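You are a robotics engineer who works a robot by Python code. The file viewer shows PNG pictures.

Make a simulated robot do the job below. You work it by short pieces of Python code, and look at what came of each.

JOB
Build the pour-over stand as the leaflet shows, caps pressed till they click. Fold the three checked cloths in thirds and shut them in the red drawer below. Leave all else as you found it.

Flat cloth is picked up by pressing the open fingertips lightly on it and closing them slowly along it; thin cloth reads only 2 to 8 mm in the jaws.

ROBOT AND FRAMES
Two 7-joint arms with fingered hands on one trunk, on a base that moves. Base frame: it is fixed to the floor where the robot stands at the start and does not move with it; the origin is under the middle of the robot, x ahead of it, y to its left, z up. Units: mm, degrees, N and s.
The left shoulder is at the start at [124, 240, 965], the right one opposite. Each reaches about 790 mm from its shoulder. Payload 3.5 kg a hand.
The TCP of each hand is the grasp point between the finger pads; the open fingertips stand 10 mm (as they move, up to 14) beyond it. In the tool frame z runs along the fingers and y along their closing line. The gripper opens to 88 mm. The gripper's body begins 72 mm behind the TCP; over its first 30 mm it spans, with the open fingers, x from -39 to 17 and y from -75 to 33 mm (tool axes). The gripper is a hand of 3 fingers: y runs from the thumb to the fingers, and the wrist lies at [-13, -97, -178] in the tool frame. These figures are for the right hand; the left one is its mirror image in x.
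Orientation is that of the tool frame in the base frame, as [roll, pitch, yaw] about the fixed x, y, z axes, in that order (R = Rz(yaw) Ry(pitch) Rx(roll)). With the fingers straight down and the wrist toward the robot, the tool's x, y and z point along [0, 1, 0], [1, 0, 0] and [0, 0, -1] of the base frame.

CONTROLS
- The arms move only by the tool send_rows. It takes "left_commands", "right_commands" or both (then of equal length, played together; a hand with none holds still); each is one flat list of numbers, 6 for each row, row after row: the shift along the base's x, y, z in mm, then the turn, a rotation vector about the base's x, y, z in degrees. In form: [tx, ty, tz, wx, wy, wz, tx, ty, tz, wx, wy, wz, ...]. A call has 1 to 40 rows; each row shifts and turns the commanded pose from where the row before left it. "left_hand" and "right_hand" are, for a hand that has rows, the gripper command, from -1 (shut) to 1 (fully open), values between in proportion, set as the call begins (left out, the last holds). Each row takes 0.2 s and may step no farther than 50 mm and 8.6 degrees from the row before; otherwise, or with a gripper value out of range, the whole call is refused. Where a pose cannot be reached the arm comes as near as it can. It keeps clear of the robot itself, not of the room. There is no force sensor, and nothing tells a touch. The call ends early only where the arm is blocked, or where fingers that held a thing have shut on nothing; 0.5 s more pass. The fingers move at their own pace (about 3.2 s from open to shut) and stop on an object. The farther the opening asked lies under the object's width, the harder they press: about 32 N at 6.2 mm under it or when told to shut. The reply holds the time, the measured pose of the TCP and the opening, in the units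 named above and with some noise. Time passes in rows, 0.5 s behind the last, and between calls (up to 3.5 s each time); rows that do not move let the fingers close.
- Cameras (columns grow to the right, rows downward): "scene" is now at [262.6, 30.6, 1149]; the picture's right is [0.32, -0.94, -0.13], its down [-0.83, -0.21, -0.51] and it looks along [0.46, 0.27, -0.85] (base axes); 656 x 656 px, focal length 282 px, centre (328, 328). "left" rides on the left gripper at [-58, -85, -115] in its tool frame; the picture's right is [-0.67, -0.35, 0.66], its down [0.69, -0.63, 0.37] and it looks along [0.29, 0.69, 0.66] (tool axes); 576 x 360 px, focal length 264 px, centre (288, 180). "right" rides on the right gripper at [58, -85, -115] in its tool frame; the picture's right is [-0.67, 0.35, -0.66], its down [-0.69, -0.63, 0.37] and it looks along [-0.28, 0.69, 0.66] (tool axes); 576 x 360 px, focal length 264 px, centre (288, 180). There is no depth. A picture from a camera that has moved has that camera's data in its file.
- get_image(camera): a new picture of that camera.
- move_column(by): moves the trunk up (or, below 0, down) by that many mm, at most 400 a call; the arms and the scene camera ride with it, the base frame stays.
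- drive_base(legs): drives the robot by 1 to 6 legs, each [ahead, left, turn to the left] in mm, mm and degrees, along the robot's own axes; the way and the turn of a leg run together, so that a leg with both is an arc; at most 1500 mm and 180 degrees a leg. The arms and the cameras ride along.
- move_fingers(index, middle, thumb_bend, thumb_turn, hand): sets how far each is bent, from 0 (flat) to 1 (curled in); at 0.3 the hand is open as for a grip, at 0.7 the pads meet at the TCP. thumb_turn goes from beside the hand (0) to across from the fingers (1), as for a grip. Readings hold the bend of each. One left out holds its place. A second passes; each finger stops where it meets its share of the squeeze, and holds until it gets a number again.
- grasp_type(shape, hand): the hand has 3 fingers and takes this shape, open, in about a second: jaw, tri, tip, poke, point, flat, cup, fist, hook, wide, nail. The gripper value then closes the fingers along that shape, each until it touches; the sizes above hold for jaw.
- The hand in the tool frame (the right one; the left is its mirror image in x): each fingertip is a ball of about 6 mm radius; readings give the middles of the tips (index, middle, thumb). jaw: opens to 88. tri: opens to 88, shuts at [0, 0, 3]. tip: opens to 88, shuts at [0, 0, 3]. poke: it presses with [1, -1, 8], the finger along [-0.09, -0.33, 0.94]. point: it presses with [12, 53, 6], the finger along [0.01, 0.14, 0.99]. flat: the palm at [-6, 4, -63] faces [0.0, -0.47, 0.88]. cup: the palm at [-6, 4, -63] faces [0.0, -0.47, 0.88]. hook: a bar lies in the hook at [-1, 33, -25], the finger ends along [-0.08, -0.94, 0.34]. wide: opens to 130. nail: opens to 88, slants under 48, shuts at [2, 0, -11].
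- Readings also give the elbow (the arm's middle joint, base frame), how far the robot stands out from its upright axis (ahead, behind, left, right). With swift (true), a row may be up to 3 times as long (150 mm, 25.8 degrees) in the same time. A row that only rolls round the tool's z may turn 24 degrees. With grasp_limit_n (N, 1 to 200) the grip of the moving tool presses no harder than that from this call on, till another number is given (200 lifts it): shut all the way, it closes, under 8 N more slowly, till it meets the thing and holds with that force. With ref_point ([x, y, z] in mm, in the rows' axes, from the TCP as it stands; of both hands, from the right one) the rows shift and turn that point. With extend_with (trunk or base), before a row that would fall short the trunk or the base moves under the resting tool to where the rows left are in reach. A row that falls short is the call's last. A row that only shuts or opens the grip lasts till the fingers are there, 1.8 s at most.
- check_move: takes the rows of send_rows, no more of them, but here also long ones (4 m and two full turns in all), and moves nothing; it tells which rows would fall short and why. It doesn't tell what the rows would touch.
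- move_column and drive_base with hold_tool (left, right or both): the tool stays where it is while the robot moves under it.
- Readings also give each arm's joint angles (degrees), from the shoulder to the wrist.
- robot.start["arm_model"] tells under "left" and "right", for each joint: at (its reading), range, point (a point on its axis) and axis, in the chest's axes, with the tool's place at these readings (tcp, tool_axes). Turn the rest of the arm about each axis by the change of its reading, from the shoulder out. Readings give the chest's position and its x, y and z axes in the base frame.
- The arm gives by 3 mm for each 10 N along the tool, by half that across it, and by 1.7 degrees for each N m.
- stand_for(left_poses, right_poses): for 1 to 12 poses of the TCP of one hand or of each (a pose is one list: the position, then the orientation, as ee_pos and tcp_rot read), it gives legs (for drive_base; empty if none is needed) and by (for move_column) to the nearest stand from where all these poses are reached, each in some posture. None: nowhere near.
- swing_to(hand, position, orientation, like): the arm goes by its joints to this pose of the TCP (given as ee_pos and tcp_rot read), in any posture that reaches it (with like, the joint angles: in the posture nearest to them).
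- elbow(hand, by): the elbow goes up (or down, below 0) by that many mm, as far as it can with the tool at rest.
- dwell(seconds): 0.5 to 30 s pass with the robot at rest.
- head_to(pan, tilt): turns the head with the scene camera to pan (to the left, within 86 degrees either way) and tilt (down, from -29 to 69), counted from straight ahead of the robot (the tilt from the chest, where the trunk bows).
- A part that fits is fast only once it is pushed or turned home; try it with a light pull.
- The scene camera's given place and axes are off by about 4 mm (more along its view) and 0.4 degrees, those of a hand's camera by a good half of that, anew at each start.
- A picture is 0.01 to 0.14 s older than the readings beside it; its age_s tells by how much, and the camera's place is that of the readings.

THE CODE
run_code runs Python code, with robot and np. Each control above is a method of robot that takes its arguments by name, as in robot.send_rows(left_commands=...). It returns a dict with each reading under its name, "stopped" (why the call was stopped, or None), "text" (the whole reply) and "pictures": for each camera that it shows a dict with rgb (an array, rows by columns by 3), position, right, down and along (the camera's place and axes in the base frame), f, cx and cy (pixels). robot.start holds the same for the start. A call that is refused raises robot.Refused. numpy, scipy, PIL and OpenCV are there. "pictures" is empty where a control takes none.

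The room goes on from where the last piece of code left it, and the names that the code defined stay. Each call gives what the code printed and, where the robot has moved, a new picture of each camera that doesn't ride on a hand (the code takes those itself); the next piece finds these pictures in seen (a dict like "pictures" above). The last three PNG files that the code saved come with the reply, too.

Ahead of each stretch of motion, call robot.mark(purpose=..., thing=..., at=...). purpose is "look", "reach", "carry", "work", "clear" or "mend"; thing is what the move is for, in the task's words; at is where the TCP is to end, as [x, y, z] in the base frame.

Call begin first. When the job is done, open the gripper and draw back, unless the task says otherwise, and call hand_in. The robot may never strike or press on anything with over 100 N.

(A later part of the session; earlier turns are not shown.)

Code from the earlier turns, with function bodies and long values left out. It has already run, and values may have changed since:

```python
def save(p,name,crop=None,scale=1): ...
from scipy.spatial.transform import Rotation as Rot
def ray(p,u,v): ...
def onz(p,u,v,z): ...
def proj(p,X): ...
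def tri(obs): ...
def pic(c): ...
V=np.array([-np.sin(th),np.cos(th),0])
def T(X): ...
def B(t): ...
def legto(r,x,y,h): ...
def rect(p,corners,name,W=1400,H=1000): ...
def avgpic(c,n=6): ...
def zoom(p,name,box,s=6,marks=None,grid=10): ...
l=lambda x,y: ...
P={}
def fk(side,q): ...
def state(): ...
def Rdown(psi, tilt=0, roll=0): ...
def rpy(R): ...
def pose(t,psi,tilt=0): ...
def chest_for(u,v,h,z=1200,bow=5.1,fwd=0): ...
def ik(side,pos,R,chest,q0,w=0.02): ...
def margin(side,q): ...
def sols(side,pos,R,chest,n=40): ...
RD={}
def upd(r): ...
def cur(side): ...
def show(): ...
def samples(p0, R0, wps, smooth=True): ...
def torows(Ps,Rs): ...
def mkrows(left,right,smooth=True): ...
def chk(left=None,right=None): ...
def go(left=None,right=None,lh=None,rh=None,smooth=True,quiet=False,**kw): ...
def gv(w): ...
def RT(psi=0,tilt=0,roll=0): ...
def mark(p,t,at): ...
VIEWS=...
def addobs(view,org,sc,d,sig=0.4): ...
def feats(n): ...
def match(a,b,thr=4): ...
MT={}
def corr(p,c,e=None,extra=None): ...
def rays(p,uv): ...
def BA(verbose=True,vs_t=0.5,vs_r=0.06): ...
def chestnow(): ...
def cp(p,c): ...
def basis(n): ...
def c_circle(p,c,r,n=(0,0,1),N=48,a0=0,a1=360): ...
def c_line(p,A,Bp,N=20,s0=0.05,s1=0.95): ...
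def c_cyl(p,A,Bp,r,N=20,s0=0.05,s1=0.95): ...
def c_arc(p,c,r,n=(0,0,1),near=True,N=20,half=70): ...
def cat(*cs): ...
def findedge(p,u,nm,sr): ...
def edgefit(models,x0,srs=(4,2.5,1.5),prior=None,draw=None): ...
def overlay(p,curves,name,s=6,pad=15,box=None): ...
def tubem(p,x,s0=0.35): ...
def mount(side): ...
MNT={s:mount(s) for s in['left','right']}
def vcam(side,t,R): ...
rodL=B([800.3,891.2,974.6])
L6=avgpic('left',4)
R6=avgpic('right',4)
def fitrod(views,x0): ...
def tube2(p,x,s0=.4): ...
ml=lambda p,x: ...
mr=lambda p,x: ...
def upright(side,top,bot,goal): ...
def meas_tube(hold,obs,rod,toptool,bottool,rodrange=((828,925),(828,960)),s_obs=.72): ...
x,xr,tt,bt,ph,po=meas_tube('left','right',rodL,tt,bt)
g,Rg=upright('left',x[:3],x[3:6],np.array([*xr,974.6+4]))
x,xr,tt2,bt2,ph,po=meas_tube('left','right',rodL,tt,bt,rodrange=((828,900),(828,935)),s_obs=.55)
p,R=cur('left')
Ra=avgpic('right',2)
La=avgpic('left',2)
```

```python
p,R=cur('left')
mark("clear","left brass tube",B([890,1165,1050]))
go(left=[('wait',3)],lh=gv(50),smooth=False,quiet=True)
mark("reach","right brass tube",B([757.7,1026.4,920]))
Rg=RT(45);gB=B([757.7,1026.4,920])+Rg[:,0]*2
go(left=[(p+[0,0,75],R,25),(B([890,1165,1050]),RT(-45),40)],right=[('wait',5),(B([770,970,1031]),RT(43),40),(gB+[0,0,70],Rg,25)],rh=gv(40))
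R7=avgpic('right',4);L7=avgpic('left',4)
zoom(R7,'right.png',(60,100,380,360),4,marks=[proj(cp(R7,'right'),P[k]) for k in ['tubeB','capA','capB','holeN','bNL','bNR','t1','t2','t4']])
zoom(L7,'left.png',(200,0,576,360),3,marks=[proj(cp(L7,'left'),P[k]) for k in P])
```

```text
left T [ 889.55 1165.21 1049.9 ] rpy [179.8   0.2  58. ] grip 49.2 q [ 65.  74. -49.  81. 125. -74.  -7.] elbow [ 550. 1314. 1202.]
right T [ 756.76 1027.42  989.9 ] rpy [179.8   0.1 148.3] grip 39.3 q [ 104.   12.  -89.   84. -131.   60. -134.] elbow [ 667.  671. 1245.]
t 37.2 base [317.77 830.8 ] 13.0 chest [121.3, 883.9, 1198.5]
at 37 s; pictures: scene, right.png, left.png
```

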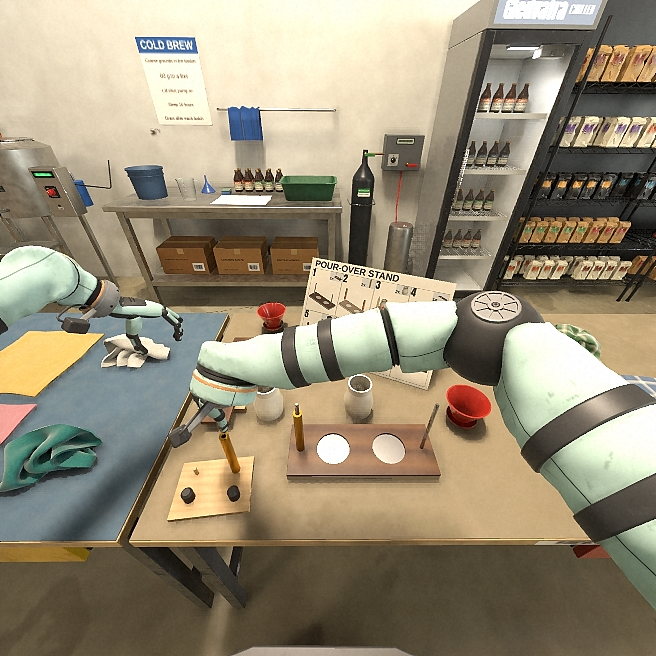

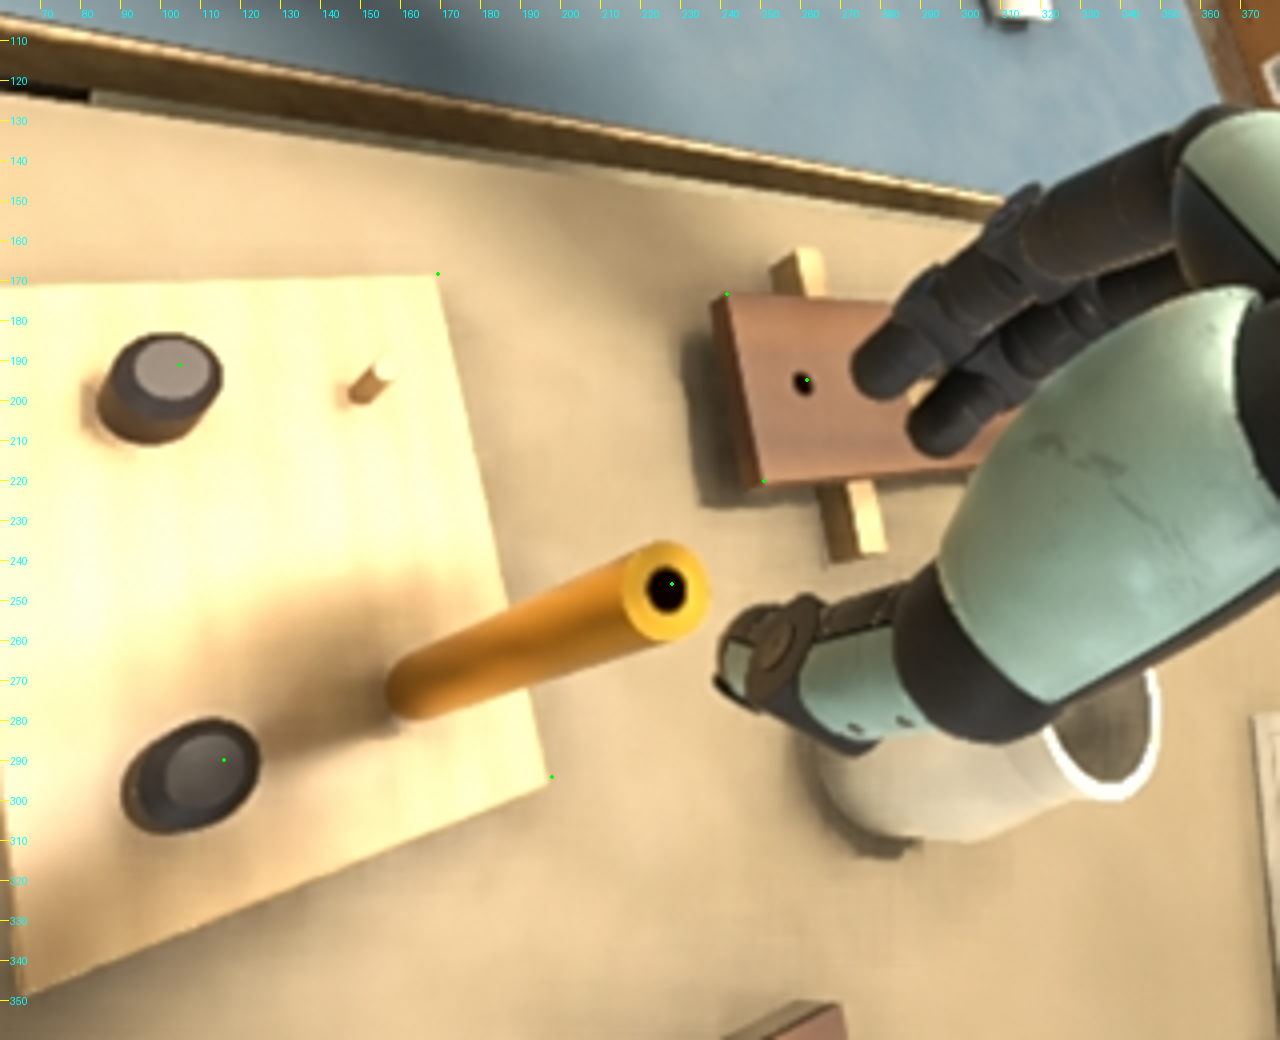

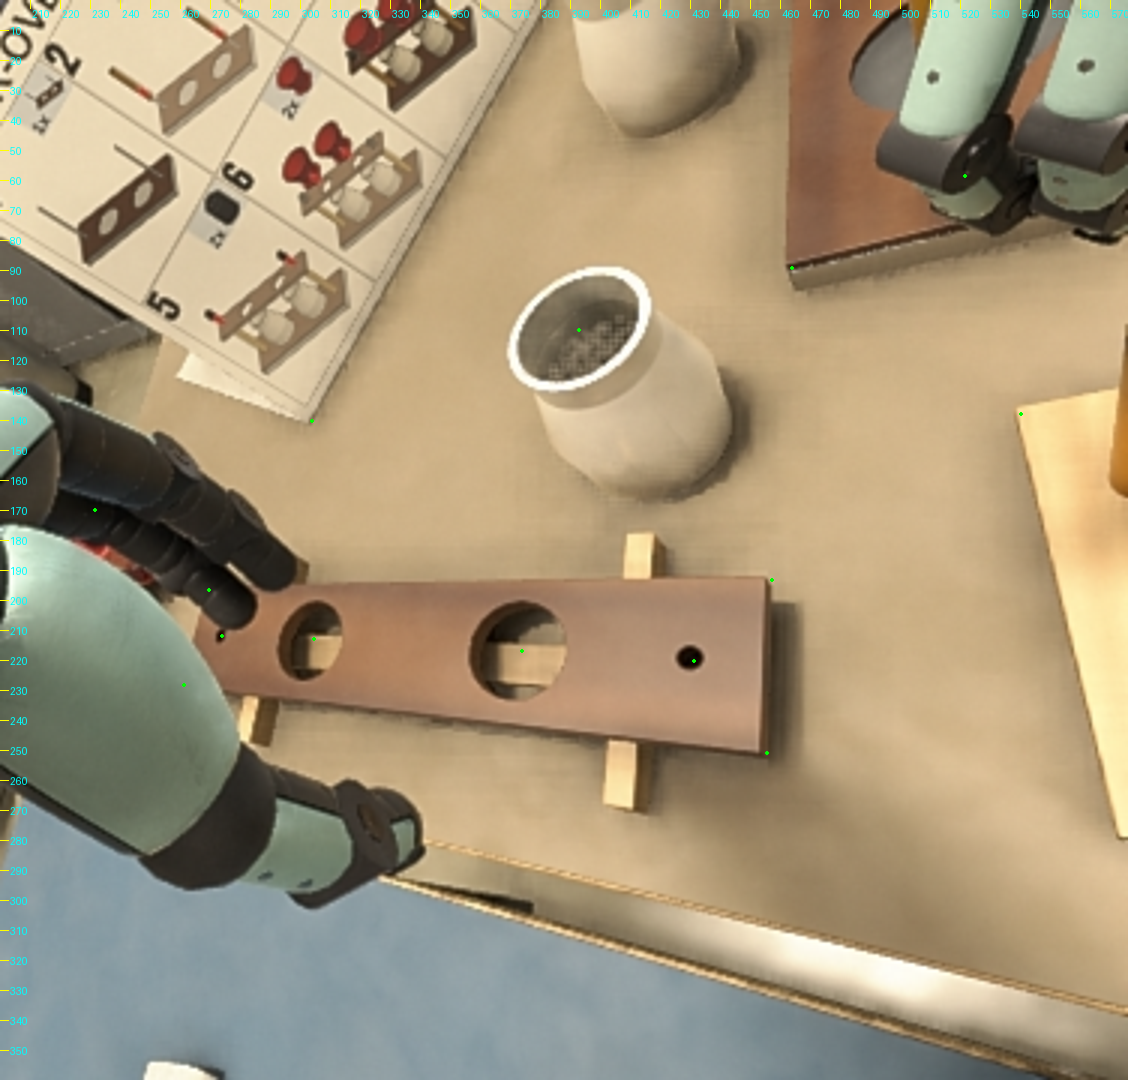

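```python
VIEWS['R7']=(R7,'right',2);VIEWS['L7']=(L7,'left',2);VIEWS['R6']=(R6,'right',2);VIEWS['L6']=(L6,'left',2)
addobs('R7',(60,100),4,dict(tubeB=(666,590),capA=(171,368),capB=(204,769),holeN=(803,383),bNL=(725,293),bNR=(762,483),t1=(437,275),t2=(549,782),t3=(24,993)))
addobs('L7',(200,0),3,dict(holeN=(690,657),holeF=(220,636),bNL=(763,751),bNR=(767,578),bigN=(518,650),bigF=(310,640),jug1=(580,328),leafBL=(309,421),baseFL=(787,266),t2=(1017,410)))
addobs('R6',(60,0),6,dict(rodLbot=(274,812),baseFL=(557,709),jug1=(840,298),rodLtop=(499,263)))
addobs('L6',(260,170),6,dict(baseFL=(758,709),rodLbot=(1052,654)))
for a in ['R7','L7','R6','L6']:
    for b in ['S3','L3','R3','L2','R2','L4']:
        m=[q for q in match(a,b) if np.linalg.norm(q[0]-q[1])>1.5]
        if len(m)>=8: MT[(a,b)]=m[:80]
C=BA(vs_t=0.6,vs_r=0.1)
```

```text
scene [0.51, -0.17, 7.59, 0.35, 0.0, -0.22]
left [-1.63, 1.38, 0.08, -0.01, 0.13, 0.14]
right [0.74, 1.64, -4.55, -0.02, 0.12, 0.03]
S0 [0.02, 0.31, 0.03, 0.19, -0.01, -0.15] rms 
L0 [-0.2, 0.22, -0.16, -0.18, -0.08, 0.07] rms 
R0 [1.27, -0.28, 0.64, 0.05, 0.36, -0.02] rms 
S1 [-0.11, -0.28, -0.07, -0.03, -0.1, 0.09] rms 
S2 [-0.13, -0.1, -0.02, -0.04, 0.01, -0.02] rms 0.27
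L2 [0.22, -0.3, 0.95, 0.14, -0.01, 0.03] rms 0.27
R2 [-1.12, 0.4, 0.36, -0.1, -0.01, -0.01] rms 0.29
S3 [0.45, -0.03, -0.07, -0.07, 0.02, -0.01] rms 0.28
L3 [0.15, 0.31, -0.34, 0.02, -0.09, 0.02] rms 0.27
R3 [-0.21, -0.61, -0.28, 0.09, -0.01, -0.0] rms 0.24
L4 [0.0, -0.12, 0.23, 0.07, 0.06, -0.04] rms 0.19
R7 [0.34, 0.28, -0.52, 0.04, -0.08, 0.03] rms 0.31
L7 [0.08, -0.0, -0.31, -0.01, 0.13, -0.03] rms 0.17
R6 [-0.45, -0.11, -0.06, 0.04, -0.06, -0.02] rms 0.3
L6 [-0.17, 0.27, -0.06, 0.08, 0.06, -0.08] rms 0.44
bFL [1177.12 1135.51  834.08]
bFR [1181.56 1070.56  830.34]
bNL [ 859.32 1133.18  831.06]
bNR [ 860.31 1066.89  830.51]
baseFL [859.16 916.12 823.15]
baseNL [740.14 914.79 823.06]
baseNR [741.17 596.77 823.43]
bigF [1080.25 1102.13  833.27]
bigN [ 956.83 1101.14  832.27]
capA [ 700.92 1102.76  835.43]
capB [ 705.77 1015.43  833.14]
drip1 [889.02 495.11 872.82]
drip2 [1273.75 1025.74  876.17]
holeF [1154.15 1103.01  833.45]
holeN [ 884.72 1100.88  832.7 ]
jug1 [915.37 981.54 898.72]
jug2 [922.18 752.62 897.82]
leafBL [1148.45  936.88  805.74]
rodLbot [800.01 890.85 822.97]
rodLtop [799.41 890.42 975.53]
rodRbot [801.64 619.76 822.41]
rodRtop [801.39 620.31 974.45]
t1 [ 770.77 1142.06  810.71]
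t2 [787.88 994.54 809.28]
t3 [679.41 982.18 807.84]
t4 [ 661.73 1129.37  810.64]
tubeA [ 748.21 1105.15  935.64]
tubeB [ 757.39 1025.66  934.87]
at 37 s; pictures: none, as the robot has not moved
```

```python
Rg=RT(45);gB=B([757.4,1025.7,920])+Rg[:,0]*2
mark("reach","right brass tube",gB)
go(right=[(gB+[0,0,25],Rg,22),(gB,Rg,12)],quiet=True)
go(right=[('wait',4)],rh=-1,grasp_limit_n=18,smooth=False)
print(RD['right_fingertips'],RD['right_bend'])
R8=avgpic('right',3);zoom(R8,'right.png',(136,120,376,330),4)
rodR=B([801.5,620.2,974.6])
c=chestnow();q=np.array(RD['right_joint angles'])
chk(right=[(gB+[0,0,185],RT(42),50),(rodR+[0,0,125],RT(25),50)])
```

```text
left T [ 889.57 1165.3  1049.9 ] rpy [179.8   0.2  58. ] grip 49.2 q [ 65.  74. -49.  81. 125. -74.  -7.] elbow [ 550. 1314. 1202.]
right T [ 755.82 1026.92  919.7 ] rpy [180.    0.1 148.3] grip 9.0 q [  97.    8.  -94.   80. -138.   55. -130.] elbow [ 666.  680. 1201.]
t 41.5 base [317.77 830.8 ] 13.0 chest [121.4, 884.0, 1198.5]
[[5.2, 9.2, 3.4], [-9.1, 10.2, 3.0], [0.0, -12.3, 2.8]] [0.67, 0.66, 0.65, 1.0]
13 every row is in reach
right fingertips at the last pose, as now bent (base frame): [[644.0, 795.0, 1097.0], [653.0, 785.0, 1097.0], [630.0, 778.0, 1098.0]]
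at 42 s; pictures: scene, right.png
```

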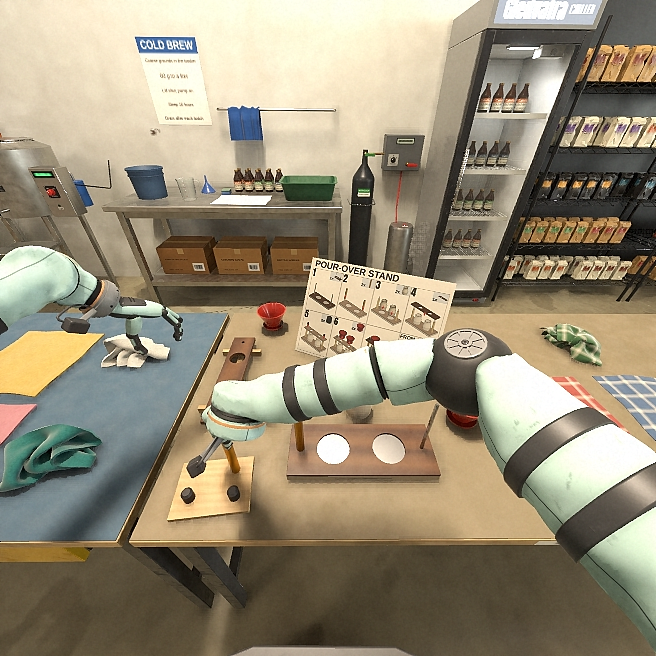

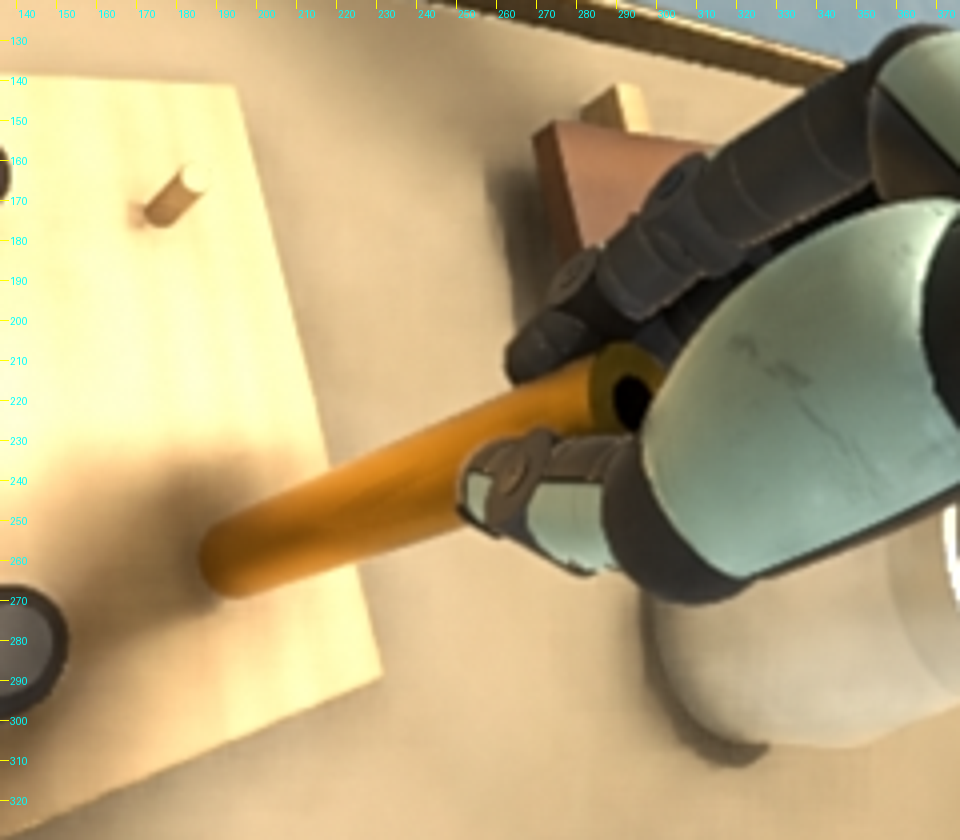

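```python
p,R=cur('right');Rp=RT(25);bt=np.array([-2,-2,111.]);tt=np.array([-2,0,-14.5])
g=rodR+[0,0,10]-Rp@bt
mark("carry","right brass tube",g)
go(right=[(p+[0,0,30],R,10),(p+[0,0,190],RT(42),35),(g+[0,0,14],Rp,40),(g,Rp,8)],left=[('wait',13),(B([830,815,1040]),RT(-70),35)],lh=1)
print(RD['right_fingertips'])
Ra=cp(avgpic('right',3),'right');La=cp(avgpic('left',3),'left')
zoom(Ra,'a.png',(120,170,320,330),5,marks=[proj(Ra,rodR)]);zoom(La,'b.png',(250,0,450,160),5,marks=[proj(La,rodR)])
```

```text
STOPPED: stopped in row 21 (right hand): the held thing left the tool; the commanded pose is now the measured one
clock: 46.0
left_ee_pos: [615.1, 1122.9, 1044.7]
left_tcp_rot: [-179.6, 0.1, 43.7]
left_grip_width: 87.6
left_shape: jaw
left_bend: [0.3, 0.3, 0.33, 0.98]
left_fingertips: [[-4.9, 48.9, 2.0], [9.0, 49.6, 4.5], [0.3, -49.0, 1.2]]
left_joint angles: [73.6, 57.3, -55.8, 95.3, 111.2, -72.1, 11.5]
left_elbow: [315.0, 1357.0, 1189.0]
right_ee_pos: [640.1, 790.3, 1104.8]
right_tcp_rot: [179.9, -0.4, 128.4]
right_grip_width: 0.0
right_shape: jaw
right_bend: [0.7, 0.71, 0.7, 1.0]
right_fingertips: [[6.2, 2.4, 3.5], [-9.7, 2.1, 1.7], [-1.0, -1.8, 1.7]]
right_joint angles: [99.2, 82.9, -84.0, 118.8, -112.4, 61.4, -158.0]
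right_elbow: [437.0, 465.0, 1308.0]
left joints allow a turn about the tool's z of: [80.0, -150.0]
right joints allow a turn about the tool's z of: [360.0, -10.0]
trunk travel left (down, up): [-276.0, 179.0]
robot x, y, heading: [121.2, 881.2, 13.0]
stands out: [580.0, 260.0, 490.0, 550.0]
chest position: [121.9, 880.0, 1199.8]
chest axes: [[0.9705, 0.2241, -0.0894], [-0.2249, 0.9744, 0.0014], [0.0875, 0.0187, 0.996]]
head pan, tilt: [0.0, 32.0]
stopped in row 21 (right hand): the held thing left the tool; the commanded pose is now the measured one
left T [ 853.6   954.26 1044.7 ] rpy [-179.6    0.1   43.7] grip 87.6 q [ 74.  57. -56.  95. 111. -72.  12.] elbow [ 614. 1250. 1189.]
right T [ 802.56  624.65 1104.8 ] rpy [179.9  -0.4 128.4] grip 0.0 q [  99.   83.  -84.  119. -112.   61. -158.] elbow [ 531.  354. 1308.]
t 46.0 base [317.77 830.8 ] 13.0 chest [121.9, 880.0, 1199.8]
[[6.2, 2.4, 3.5], [-9.7, 2.1, 1.7], [-1.0, -1.8, 1.7]]
at 46 s; pictures: scene, a.png, b.png
```

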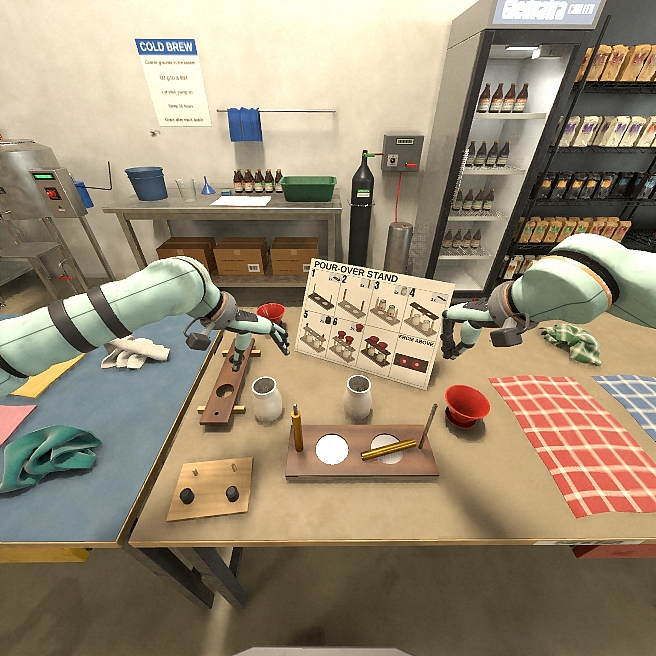

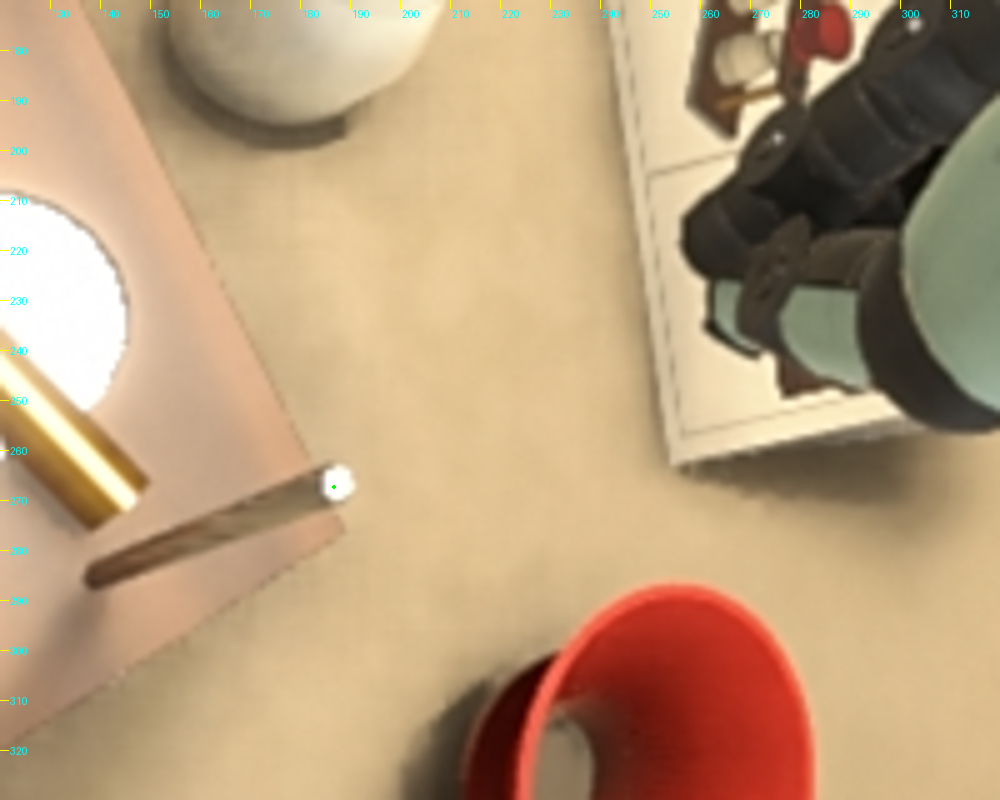

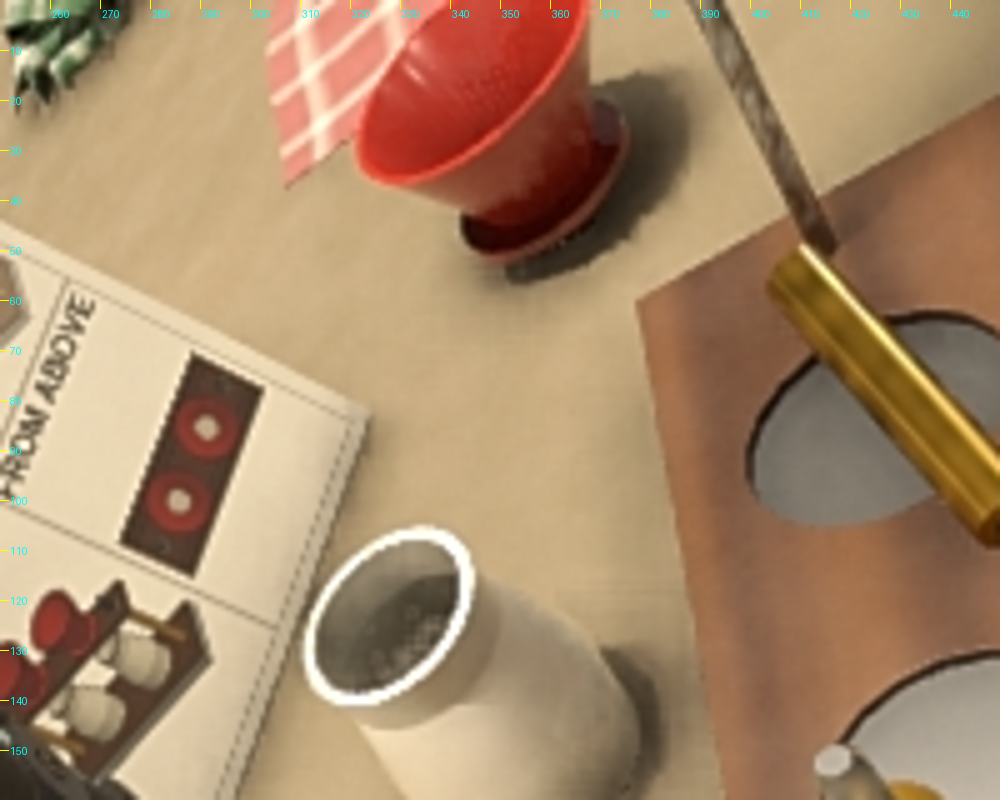

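```python
Ra=cp(avgpic('right',3),'right');La=cp(avgpic('left',3),'left');Sa=cp(avgpic('scene',3),'scene')
ks=['baseFL','baseNL','baseNR','rodLbot','rodRbot','rodRtop','rodLtop','jug1','jug2','drip1']
zoom(Ra,'a.png',(0,60,300,360),4,marks=[proj(Ra,P[k]) for k in ks]);zoom(La,'b.png',(280,0,576,260),4,marks=[proj(La,P[k]) for k in ks]);zoom(Sa,'c.png',(240,360,500,500),5,marks=[proj(Sa,P[k]) for k in ks])
print(robot.check_move(right_commands=[0]*6)['text'])
```

```text
every row is in reach
right fingertips at the last pose, as now bent (base frame): [[637.0, 799.0, 1102.0], [647.0, 786.0, 1103.0], [638.0, 791.0, 1103.0]]
at 46 s; pictures: scene, a.png, b.png, c.png
```

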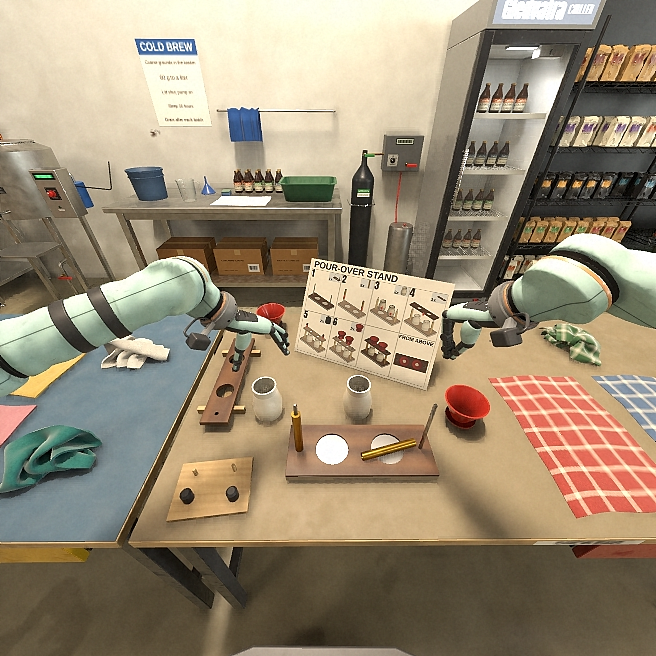

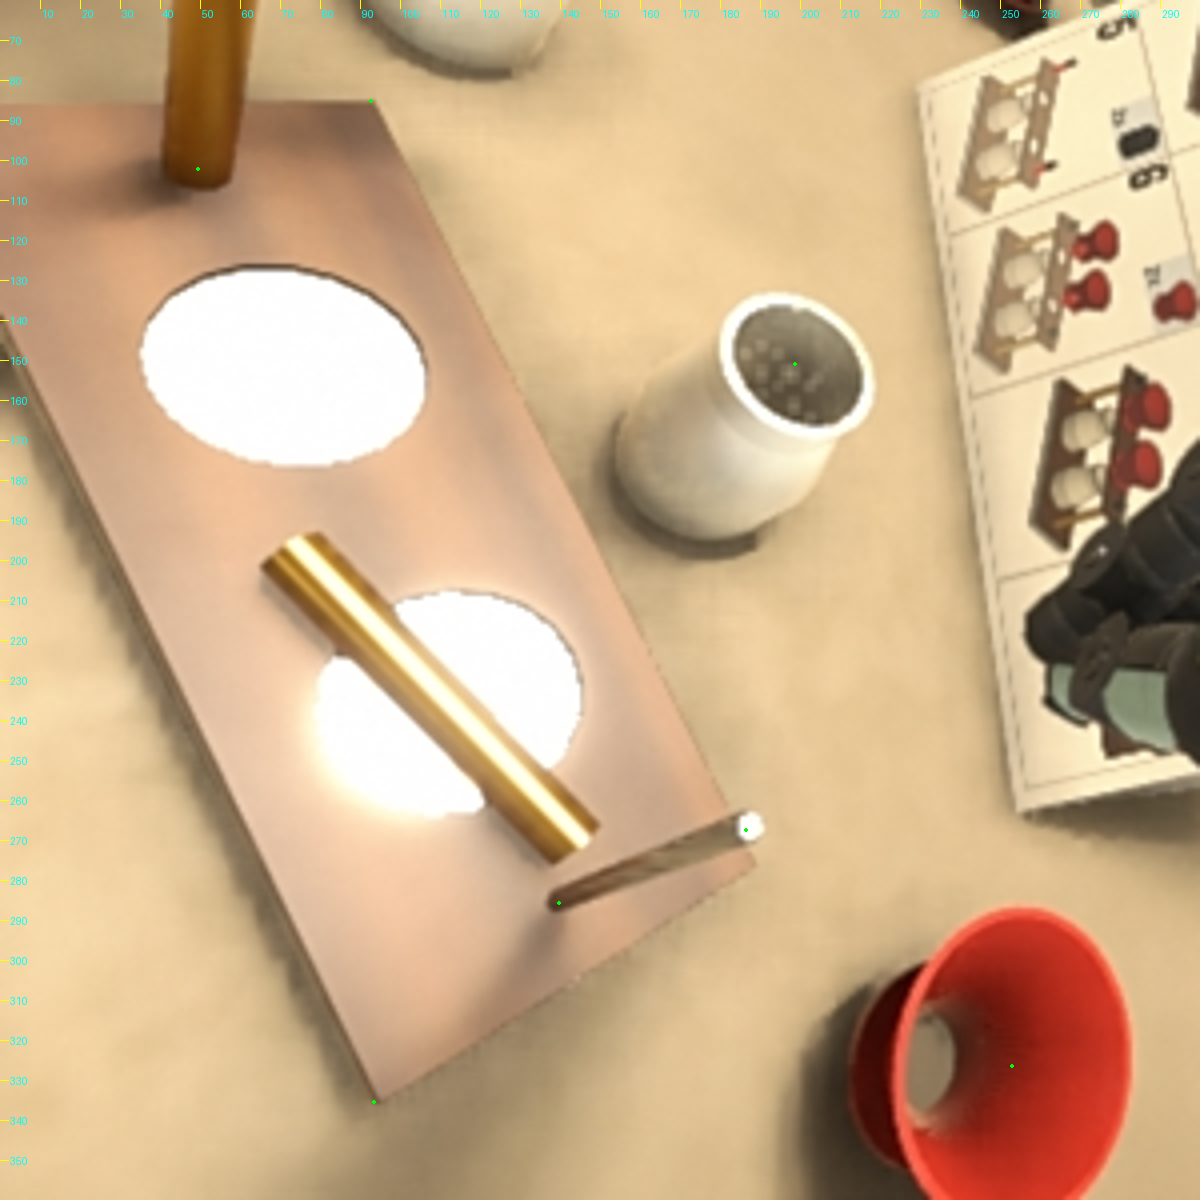

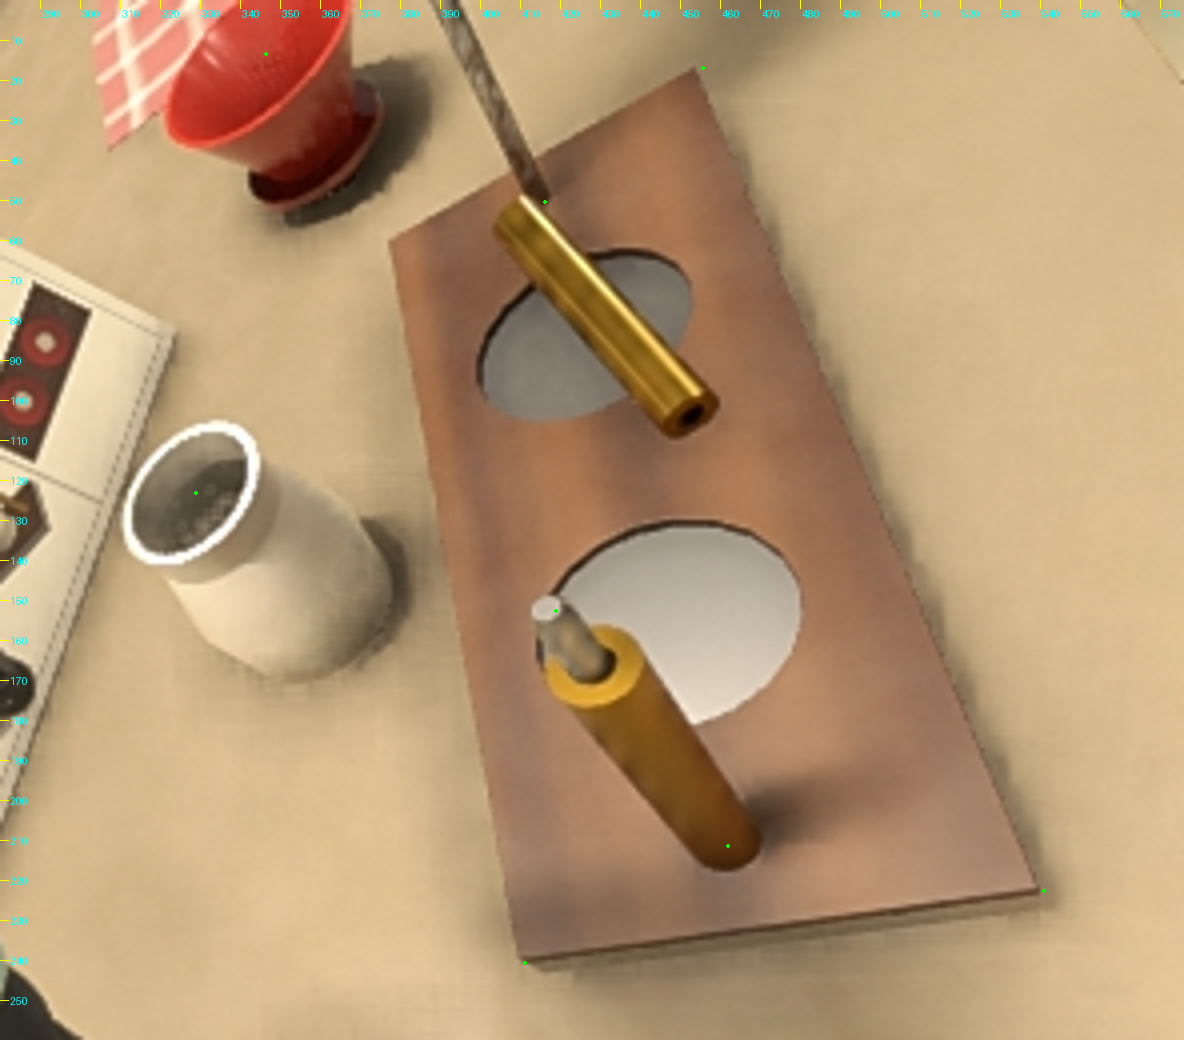

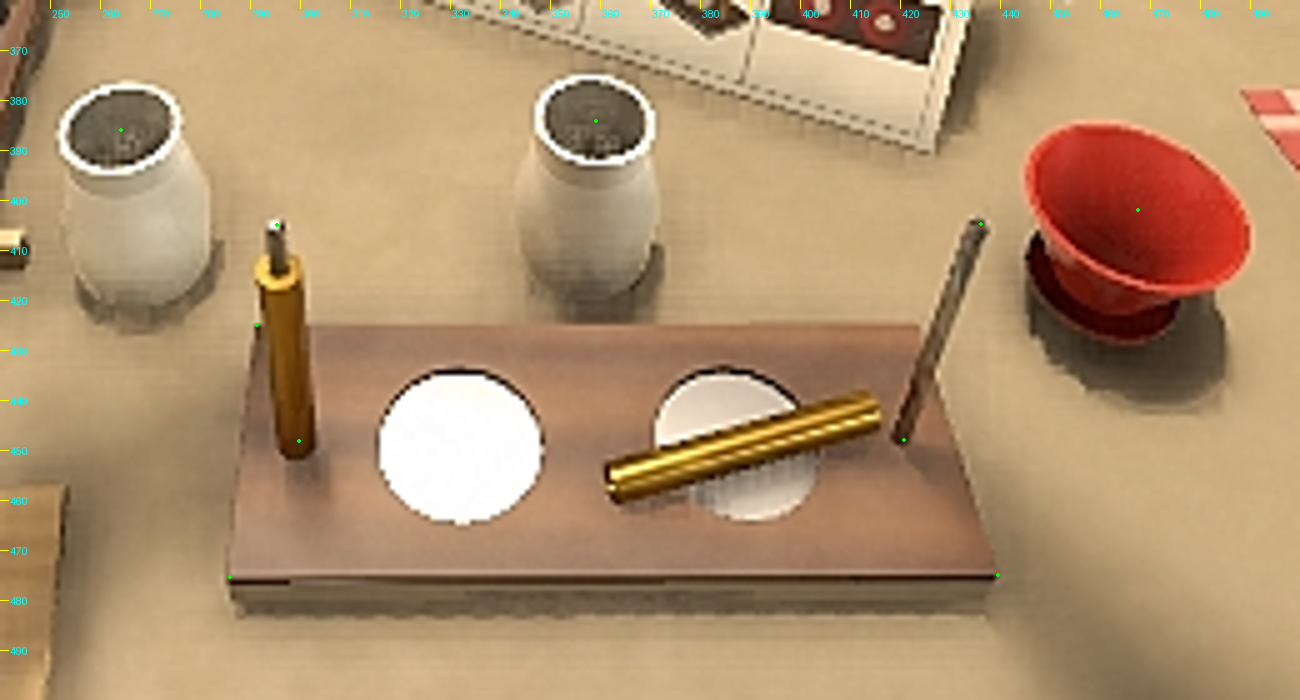

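```python
A0=onz(Ra,292/4,60+551/4,831.7);B0=onz(Ra,577/4,60+844/4,831.7);print(T(A0),T(B0),np.linalg.norm(A0-B0))
m=lambda p,x:c_cyl(p,[x[0],x[1],x[4]],[x[2],x[3],x[4]],8.82,24)
x=edgefit([(Ra,m),(La,m),(Sa,m)],[*A0[:2],*B0[:2],831.7],srs=(2.5,1.5),prior=lambda x:[((x[:2]-A0[:2])@V[:2])/.3,((x[2:4]-B0[:2])@V[:2])/.3]);print(T([x[0],x[1],x[4]]),T([x[2],x[3],x[4]]),edgefit.med)
TA=np.array([x[0],x[1],831.7]);TB=np.array([x[2],x[3],831.7]);ax=(TA-TB)/np.linalg.norm(TA-TB);psi=np.degrees(np.arctan2(T(ax)[1],T(ax)[0]))-90;print('psi',psi)
for nm,v0 in[('L',816),('R',696)]:
    x=edgefit([(c,lambda p,x:c_circle(p,x[:3],x[3])) for c in(Ra,La,Sa)],[*B([801,v0,823]),37],srs=(3,2,1.5));print(nm,T(x[:3]),x[3]*2)
def RH(phi,pitch=0):
    # right handshake: tool x up, tool z heading phi in table frame
    z=B([np.cos(np.radians(phi)),np.sin(np.radians(phi)),0]);xx=np.array([0,0,1.]);return np.c_[xx,np.cross(z,xx),z]
def simpath(side,wps,c=None,q=None,every=3):
    c=c or chestnow();q=np.array(RD[side+'_joint angles']) if q is None else q
    Ps,Rs=samples(*cur(side),wps,False)
    for i,(p,R) in enumerate(zip(Ps,Rs)):
        q,e,pts=ik(side,p,R,c,q)
        if i%every==0 or i==len(Ps)-1: print(i,T(p).round(0),q.round(0),round(e,1),'elb',T(pts[3]).round(0),'wr',T(pts[5]).round(0))
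mid=(TA+TB)/2
wps=[(mid+[0,0,0],RT(psi),50),(mid+[0,0,150],RT(psi),50),(rodR+[0,0,85],RH(65),50),(rodR+[0,0,-85],RH(65),50)]
simpath('right',wps);chk(right=wps)
```

```text
[776.55 753.31 831.7 ] [810.87 633.92 831.7 ] 124.21679441829369
[777.17 753.31 828.99] [811.27 633.92 828.99] 0.24223194271909268
psi 15.94433688589504
L [801.06 818.14 818.98] 72.34691950087709
R [800.48 693.2  822.59] 72.50133609007888
0 [ 803.  625. 1105.] [  99.   82.  -84.  118. -112.   61. -158.] 0.0 elb [ 534.  353. 1305.] wr [ 721.  570. 1282.]
3 [798. 659. 968.] [  84.   70.  -88.  120. -143.   58. -131.] 0.0 elb [ 581.  374. 1238.] wr [ 712.  612. 1146.]
6 [794. 694. 832.] [  78.   52. -102.  107. -163.   54. -108.] 7.1 elb [ 627.  431. 1173.] wr [ 713.  654. 1014.]
9 [794. 694. 982.] [  96.   64.  -98.  121. -146.   62. -117.] 0.0 elb [ 607.  409. 1271.] wr [ 705.  655. 1160.]
12 [ 796.  677. 1000.] [  83.   76.  -89.  125. -148.   45. -100.] 0.0 elb [ 557.  355. 1247.] wr [ 693.  589. 1151.]
15 [ 798.  660. 1018.] [  64.   83.  -73.  126. -159.   29.  -75.] 0.0 elb [ 510.  322. 1215.] wr [ 677.  538. 1127.]
18 [ 799.  643. 1036.] [  27.   76.  -36.  124. -163.   22.  -67.] 0.0 elb [ 454.  310. 1126.] wr [ 660.  507. 1093.]
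21 [ 801.  626. 1054.] [   9.   58.  -16.  123. -163.   17.  -64.] 0.0 elb [ 406.  338. 1033.] wr [ 643.  498. 1058.]
24 [802. 620. 975.] [   3.   46.  -18.  111. -163.    1.  -66.] 0.0 elb [378. 380. 978.] wr [639. 500. 962.]
26 [802. 620. 890.] [   4.   40.  -24.   96. -163.  -14.  -65.] 0.0 elb [379. 406. 956.] wr [639. 500. 877.]
26 right hand would fall short: row 6 (row 6: joint 5 at its end (1 is at the shoulder); short by 28.0 mm and 1.0 degrees; another posture of the arm reaches the last pose; with extend_with the robot looks for a place from which the rows are in reach)
right fingertips at the last pose, as now bent (base frame): [[641.0, 790.0, 896.0], [641.0, 789.0, 880.0], [637.0, 790.0, 889.0]]
at 46 s; pictures: scene
```

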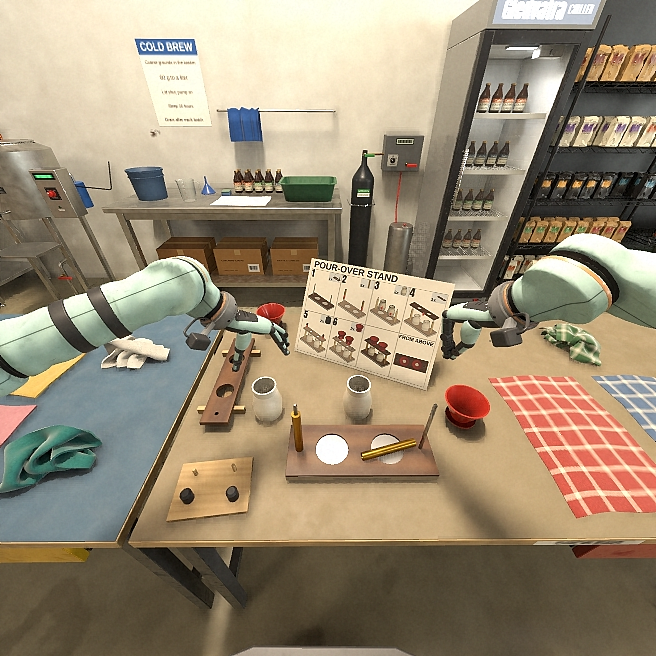

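```python
c=chestnow();q0=np.array(RD['right_joint angles'])
def simpath2(side,p0,R0,wps,q,c=None,every=3):
    c=c or chestnow();Ps,Rs=samples(p0,R0,wps,False)
    for i,(p,R) in enumerate(zip(Ps,Rs)):
        q,e,pts=ik(side,p,R,c,q)
        if i%every==0 or i==len(Ps)-1: print(i,T(p).round(0),q.round(0),round(e,1),'elb',T(pts[3]).round(0),'wr',T(pts[5]).round(0))
def simswing(side,q0,q1,c=None,n=9):
    c=c or chestnow()
    for s in np.linspace(0,1,n):
        a,b,pts=fk(side,q0+(q1-q0)*s);R=c[1]@b;t=c[1]@a+c[0];print('  tcp',T(t).round(0),'cam',T(t+R@MNT[side][0]).round(0),'wr',T(c[1]@pts[5]+c[0]).round(0))
st=B([794,694,1090])
q1,e,pts=ik('right',st,RT(psi),c,np.array([95,70,-85,120,95,-75,125.]));print(q1,e)
simswing('right',q0,q1)
for phi in(65,45): simpath2('right',st,RT(psi),wps[:2]+[(rodR+[0,0,85],RH(phi),50),(rodR+[0,0,-85],RH(phi),50)],q1)
print('low trunk, same family')
c2=chest_for(318,831,0,z=1095,bow=13,fwd=42)
simpath2('right',st,RT(psi),wps,q0,c2)
```

```text
[ 98.71  69.28 -81.34 121.13  91.36 -75.26  86.47] 0.008386218104259456
  tcp [ 799.  624. 1107.] cam [ 697.  640. 1222.] wr [ 716.  570. 1284.]
  tcp [ 768.  716. 1140.] cam [ 710.  676. 1278.] wr [ 716.  581. 1282.]
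  tcp [ 764.  774. 1205.] cam [ 749.  672. 1320.] wr [ 715.  592. 1280.]
  tcp [ 794.  789. 1264.] cam [ 792.  643. 1316.] wr [ 714.  602. 1278.]
  tcp [ 840.  771. 1284.] cam [ 808.  621. 1268.] wr [ 713.  613. 1276.]
  tcp [ 876.  741. 1256.] cam [ 784.  626. 1212.] wr [ 711.  624. 1274.]
  tcp [ 880.  715. 1199.] cam [ 739.  656. 1184.] wr [ 709.  634. 1272.]
  tcp [ 850.  700. 1137.] cam [ 704.  695. 1189.] wr [ 707.  645. 1270.]
  tcp [ 794.  694. 1090.] cam [ 697.  727. 1205.] wr [ 704.  655. 1268.]
0 [ 794.  694. 1090.] [ 99.  69. -81. 121.  91. -75.  86.] 0.0 elb [ 587.  395. 1297.] wr [ 704.  655. 1268.]
3 [794. 694. 961.] [ 82.  63. -86. 120.  66. -69.  93.] 0.0 elb [ 605.  398. 1221.] wr [ 704.  655. 1139.]
6 [794. 694. 832.] [ 67.  53. -89. 108.  45. -61.  96.] 0.0 elb [ 608.  415. 1135.] wr [ 705.  655. 1010.]
9 [794. 694. 982.] [ 85.  64. -85. 121.  70. -70.  93.] 0.0 elb [ 603.  397. 1234.] wr [ 705.  655. 1160.]
12 [ 796.  677. 1000.] [ 74.  75. -78. 124.  59. -49.  99.] 0.0 elb [ 552.  349. 1222.] wr [ 693.  589. 1151.]
15 [ 798.  660. 1018.] [ 57.  82. -65. 125.  41. -31. 114.] 0.0 elb [ 505.  320. 1199.] wr [ 677.  538. 1127.]
18 [ 799.  643. 1036.] [ 29.  77. -39. 124.  22. -21. 131.] 0.0 elb [ 457.  308. 1136.] wr [ 660.  507. 1093.]
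21 [ 801.  626. 1054.] [ 10.  61. -19. 123.  14. -16. 137.] 0.0 elb [ 410.  331. 1046.] wr [ 643.  498. 1058.]
24 [802. 620. 975.] [  3.  46. -18. 111.   4.  -1. 129.] 0.0 elb [378. 379. 979.] wr [639. 500. 962.]
26 [802. 620. 890.] [  3.  38. -21.  96.  -4.  14. 120.] 0.0 elb [374. 414. 950.] wr [639. 500. 877.]
0 [ 794.  694. 1090.] [ 99.  69. -81. 121.  91. -75.  86.] 0.0 elb [ 587.  395. 1297.] wr [ 704.  655. 1268.]
3 [794. 694. 961.] [ 82.  63. -86. 120.  66. -69.  93.] 0.0 elb [ 605.  398. 1221.] wr [ 704.  655. 1139.]
6 [794. 694. 832.] [ 67.  53. -89. 108.  45. -61.  96.] 0.0 elb [ 608.  415. 1135.] wr [ 705.  655. 1010.]
9 [794. 694. 982.] [ 85.  64. -85. 121.  70. -70.  93.] 0.0 elb [ 603.  397. 1234.] wr [ 705.  655. 1160.]
12 [796. 678. 998.] [ 73.  74. -77. 127.  53. -57. 108.] 0.0 elb [ 557.  352. 1216.] wr [ 681.  601. 1147.]
15 [ 797.  662. 1015.] [ 56.  79. -65. 131.  31. -48. 130.] 0.0 elb [ 513.  324. 1188.] wr [ 656.  565. 1123.]
18 [ 799.  646. 1032.] [ 36.  77. -50. 132.   8. -47. 156.] 0.0 elb [ 475.  313. 1143.] wr [ 632.  548. 1092.]
21 [ 800.  631. 1048.] [ 17.  65. -33. 132.  -6. -50. 171.] 0.0 elb [ 435.  327. 1065.] wr [ 614.  551. 1062.]
24 [ 802.  620. 1017.] [  4.  44. -23. 126. -23. -41. 171.] 0.0 elb [382. 388. 971.] wr [ 607.  563. 1004.]
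27 [802. 620. 890.] [ -6.  14.  -9. 103. -60.  -2. 162.] 0.0 elb [324. 521. 903.] wr [607. 563. 877.]
low trunk, same family
0 [ 794.  694. 1090.] [ 122.   78.  -79.  123. -116.   86. -144.] 0.0 elb [ 594.  391. 1243.] wr [ 704.  655. 1268.]
3 [794. 694. 961.] [ 107.   75.  -85.  132. -136.   76. -127.] 0.0 elb [ 618.  386. 1189.] wr [ 705.  655. 1139.]
6 [794. 694. 832.] [  90.   67.  -92.  129. -160.   71. -115.] 0.0 elb [ 644.  394. 1115.] wr [ 705.  655. 1010.]
9 [794. 694. 982.] [ 109.   76.  -83.  131. -132.   78. -130.] 0.0 elb [ 614.  385. 1196.] wr [ 705.  655. 1160.]
12 [ 796.  677. 1000.] [  98.   89.  -75.  135. -128.   57. -114.] 0.0 elb [ 556.  338. 1180.] wr [ 693.  589. 1151.]
15 [ 798.  660. 1018.] [  87.  100.  -72.  138. -133.   33.  -87.] 0.0 elb [ 503.  315. 1175.] wr [ 677.  538. 1127.]
18 [ 799.  643. 1036.] [  39.  102.  -29.  138. -163.   21.  -41.] 0.1 elb [ 468.  301. 1150.] wr [ 660.  507. 1093.]
21 [ 801.  626. 1054.] [  11.   76.    2.  138. -163.   28.  -48.] 0.0 elb [ 441.  299. 1013.] wr [ 643.  498. 1058.]
24 [802. 620. 975.] [   4.   54.   -3.  133. -163.   20.  -64.] 0.0 elb [401. 349. 904.] wr [639. 500. 962.]
26 [802. 620. 890.] [   1.   47.  -10.  122. -163.    6.  -68.] 0.0 elb [381. 374. 876.] wr [639. 500. 877.]
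at 46 s; pictures: none, as the robot has not moved
```

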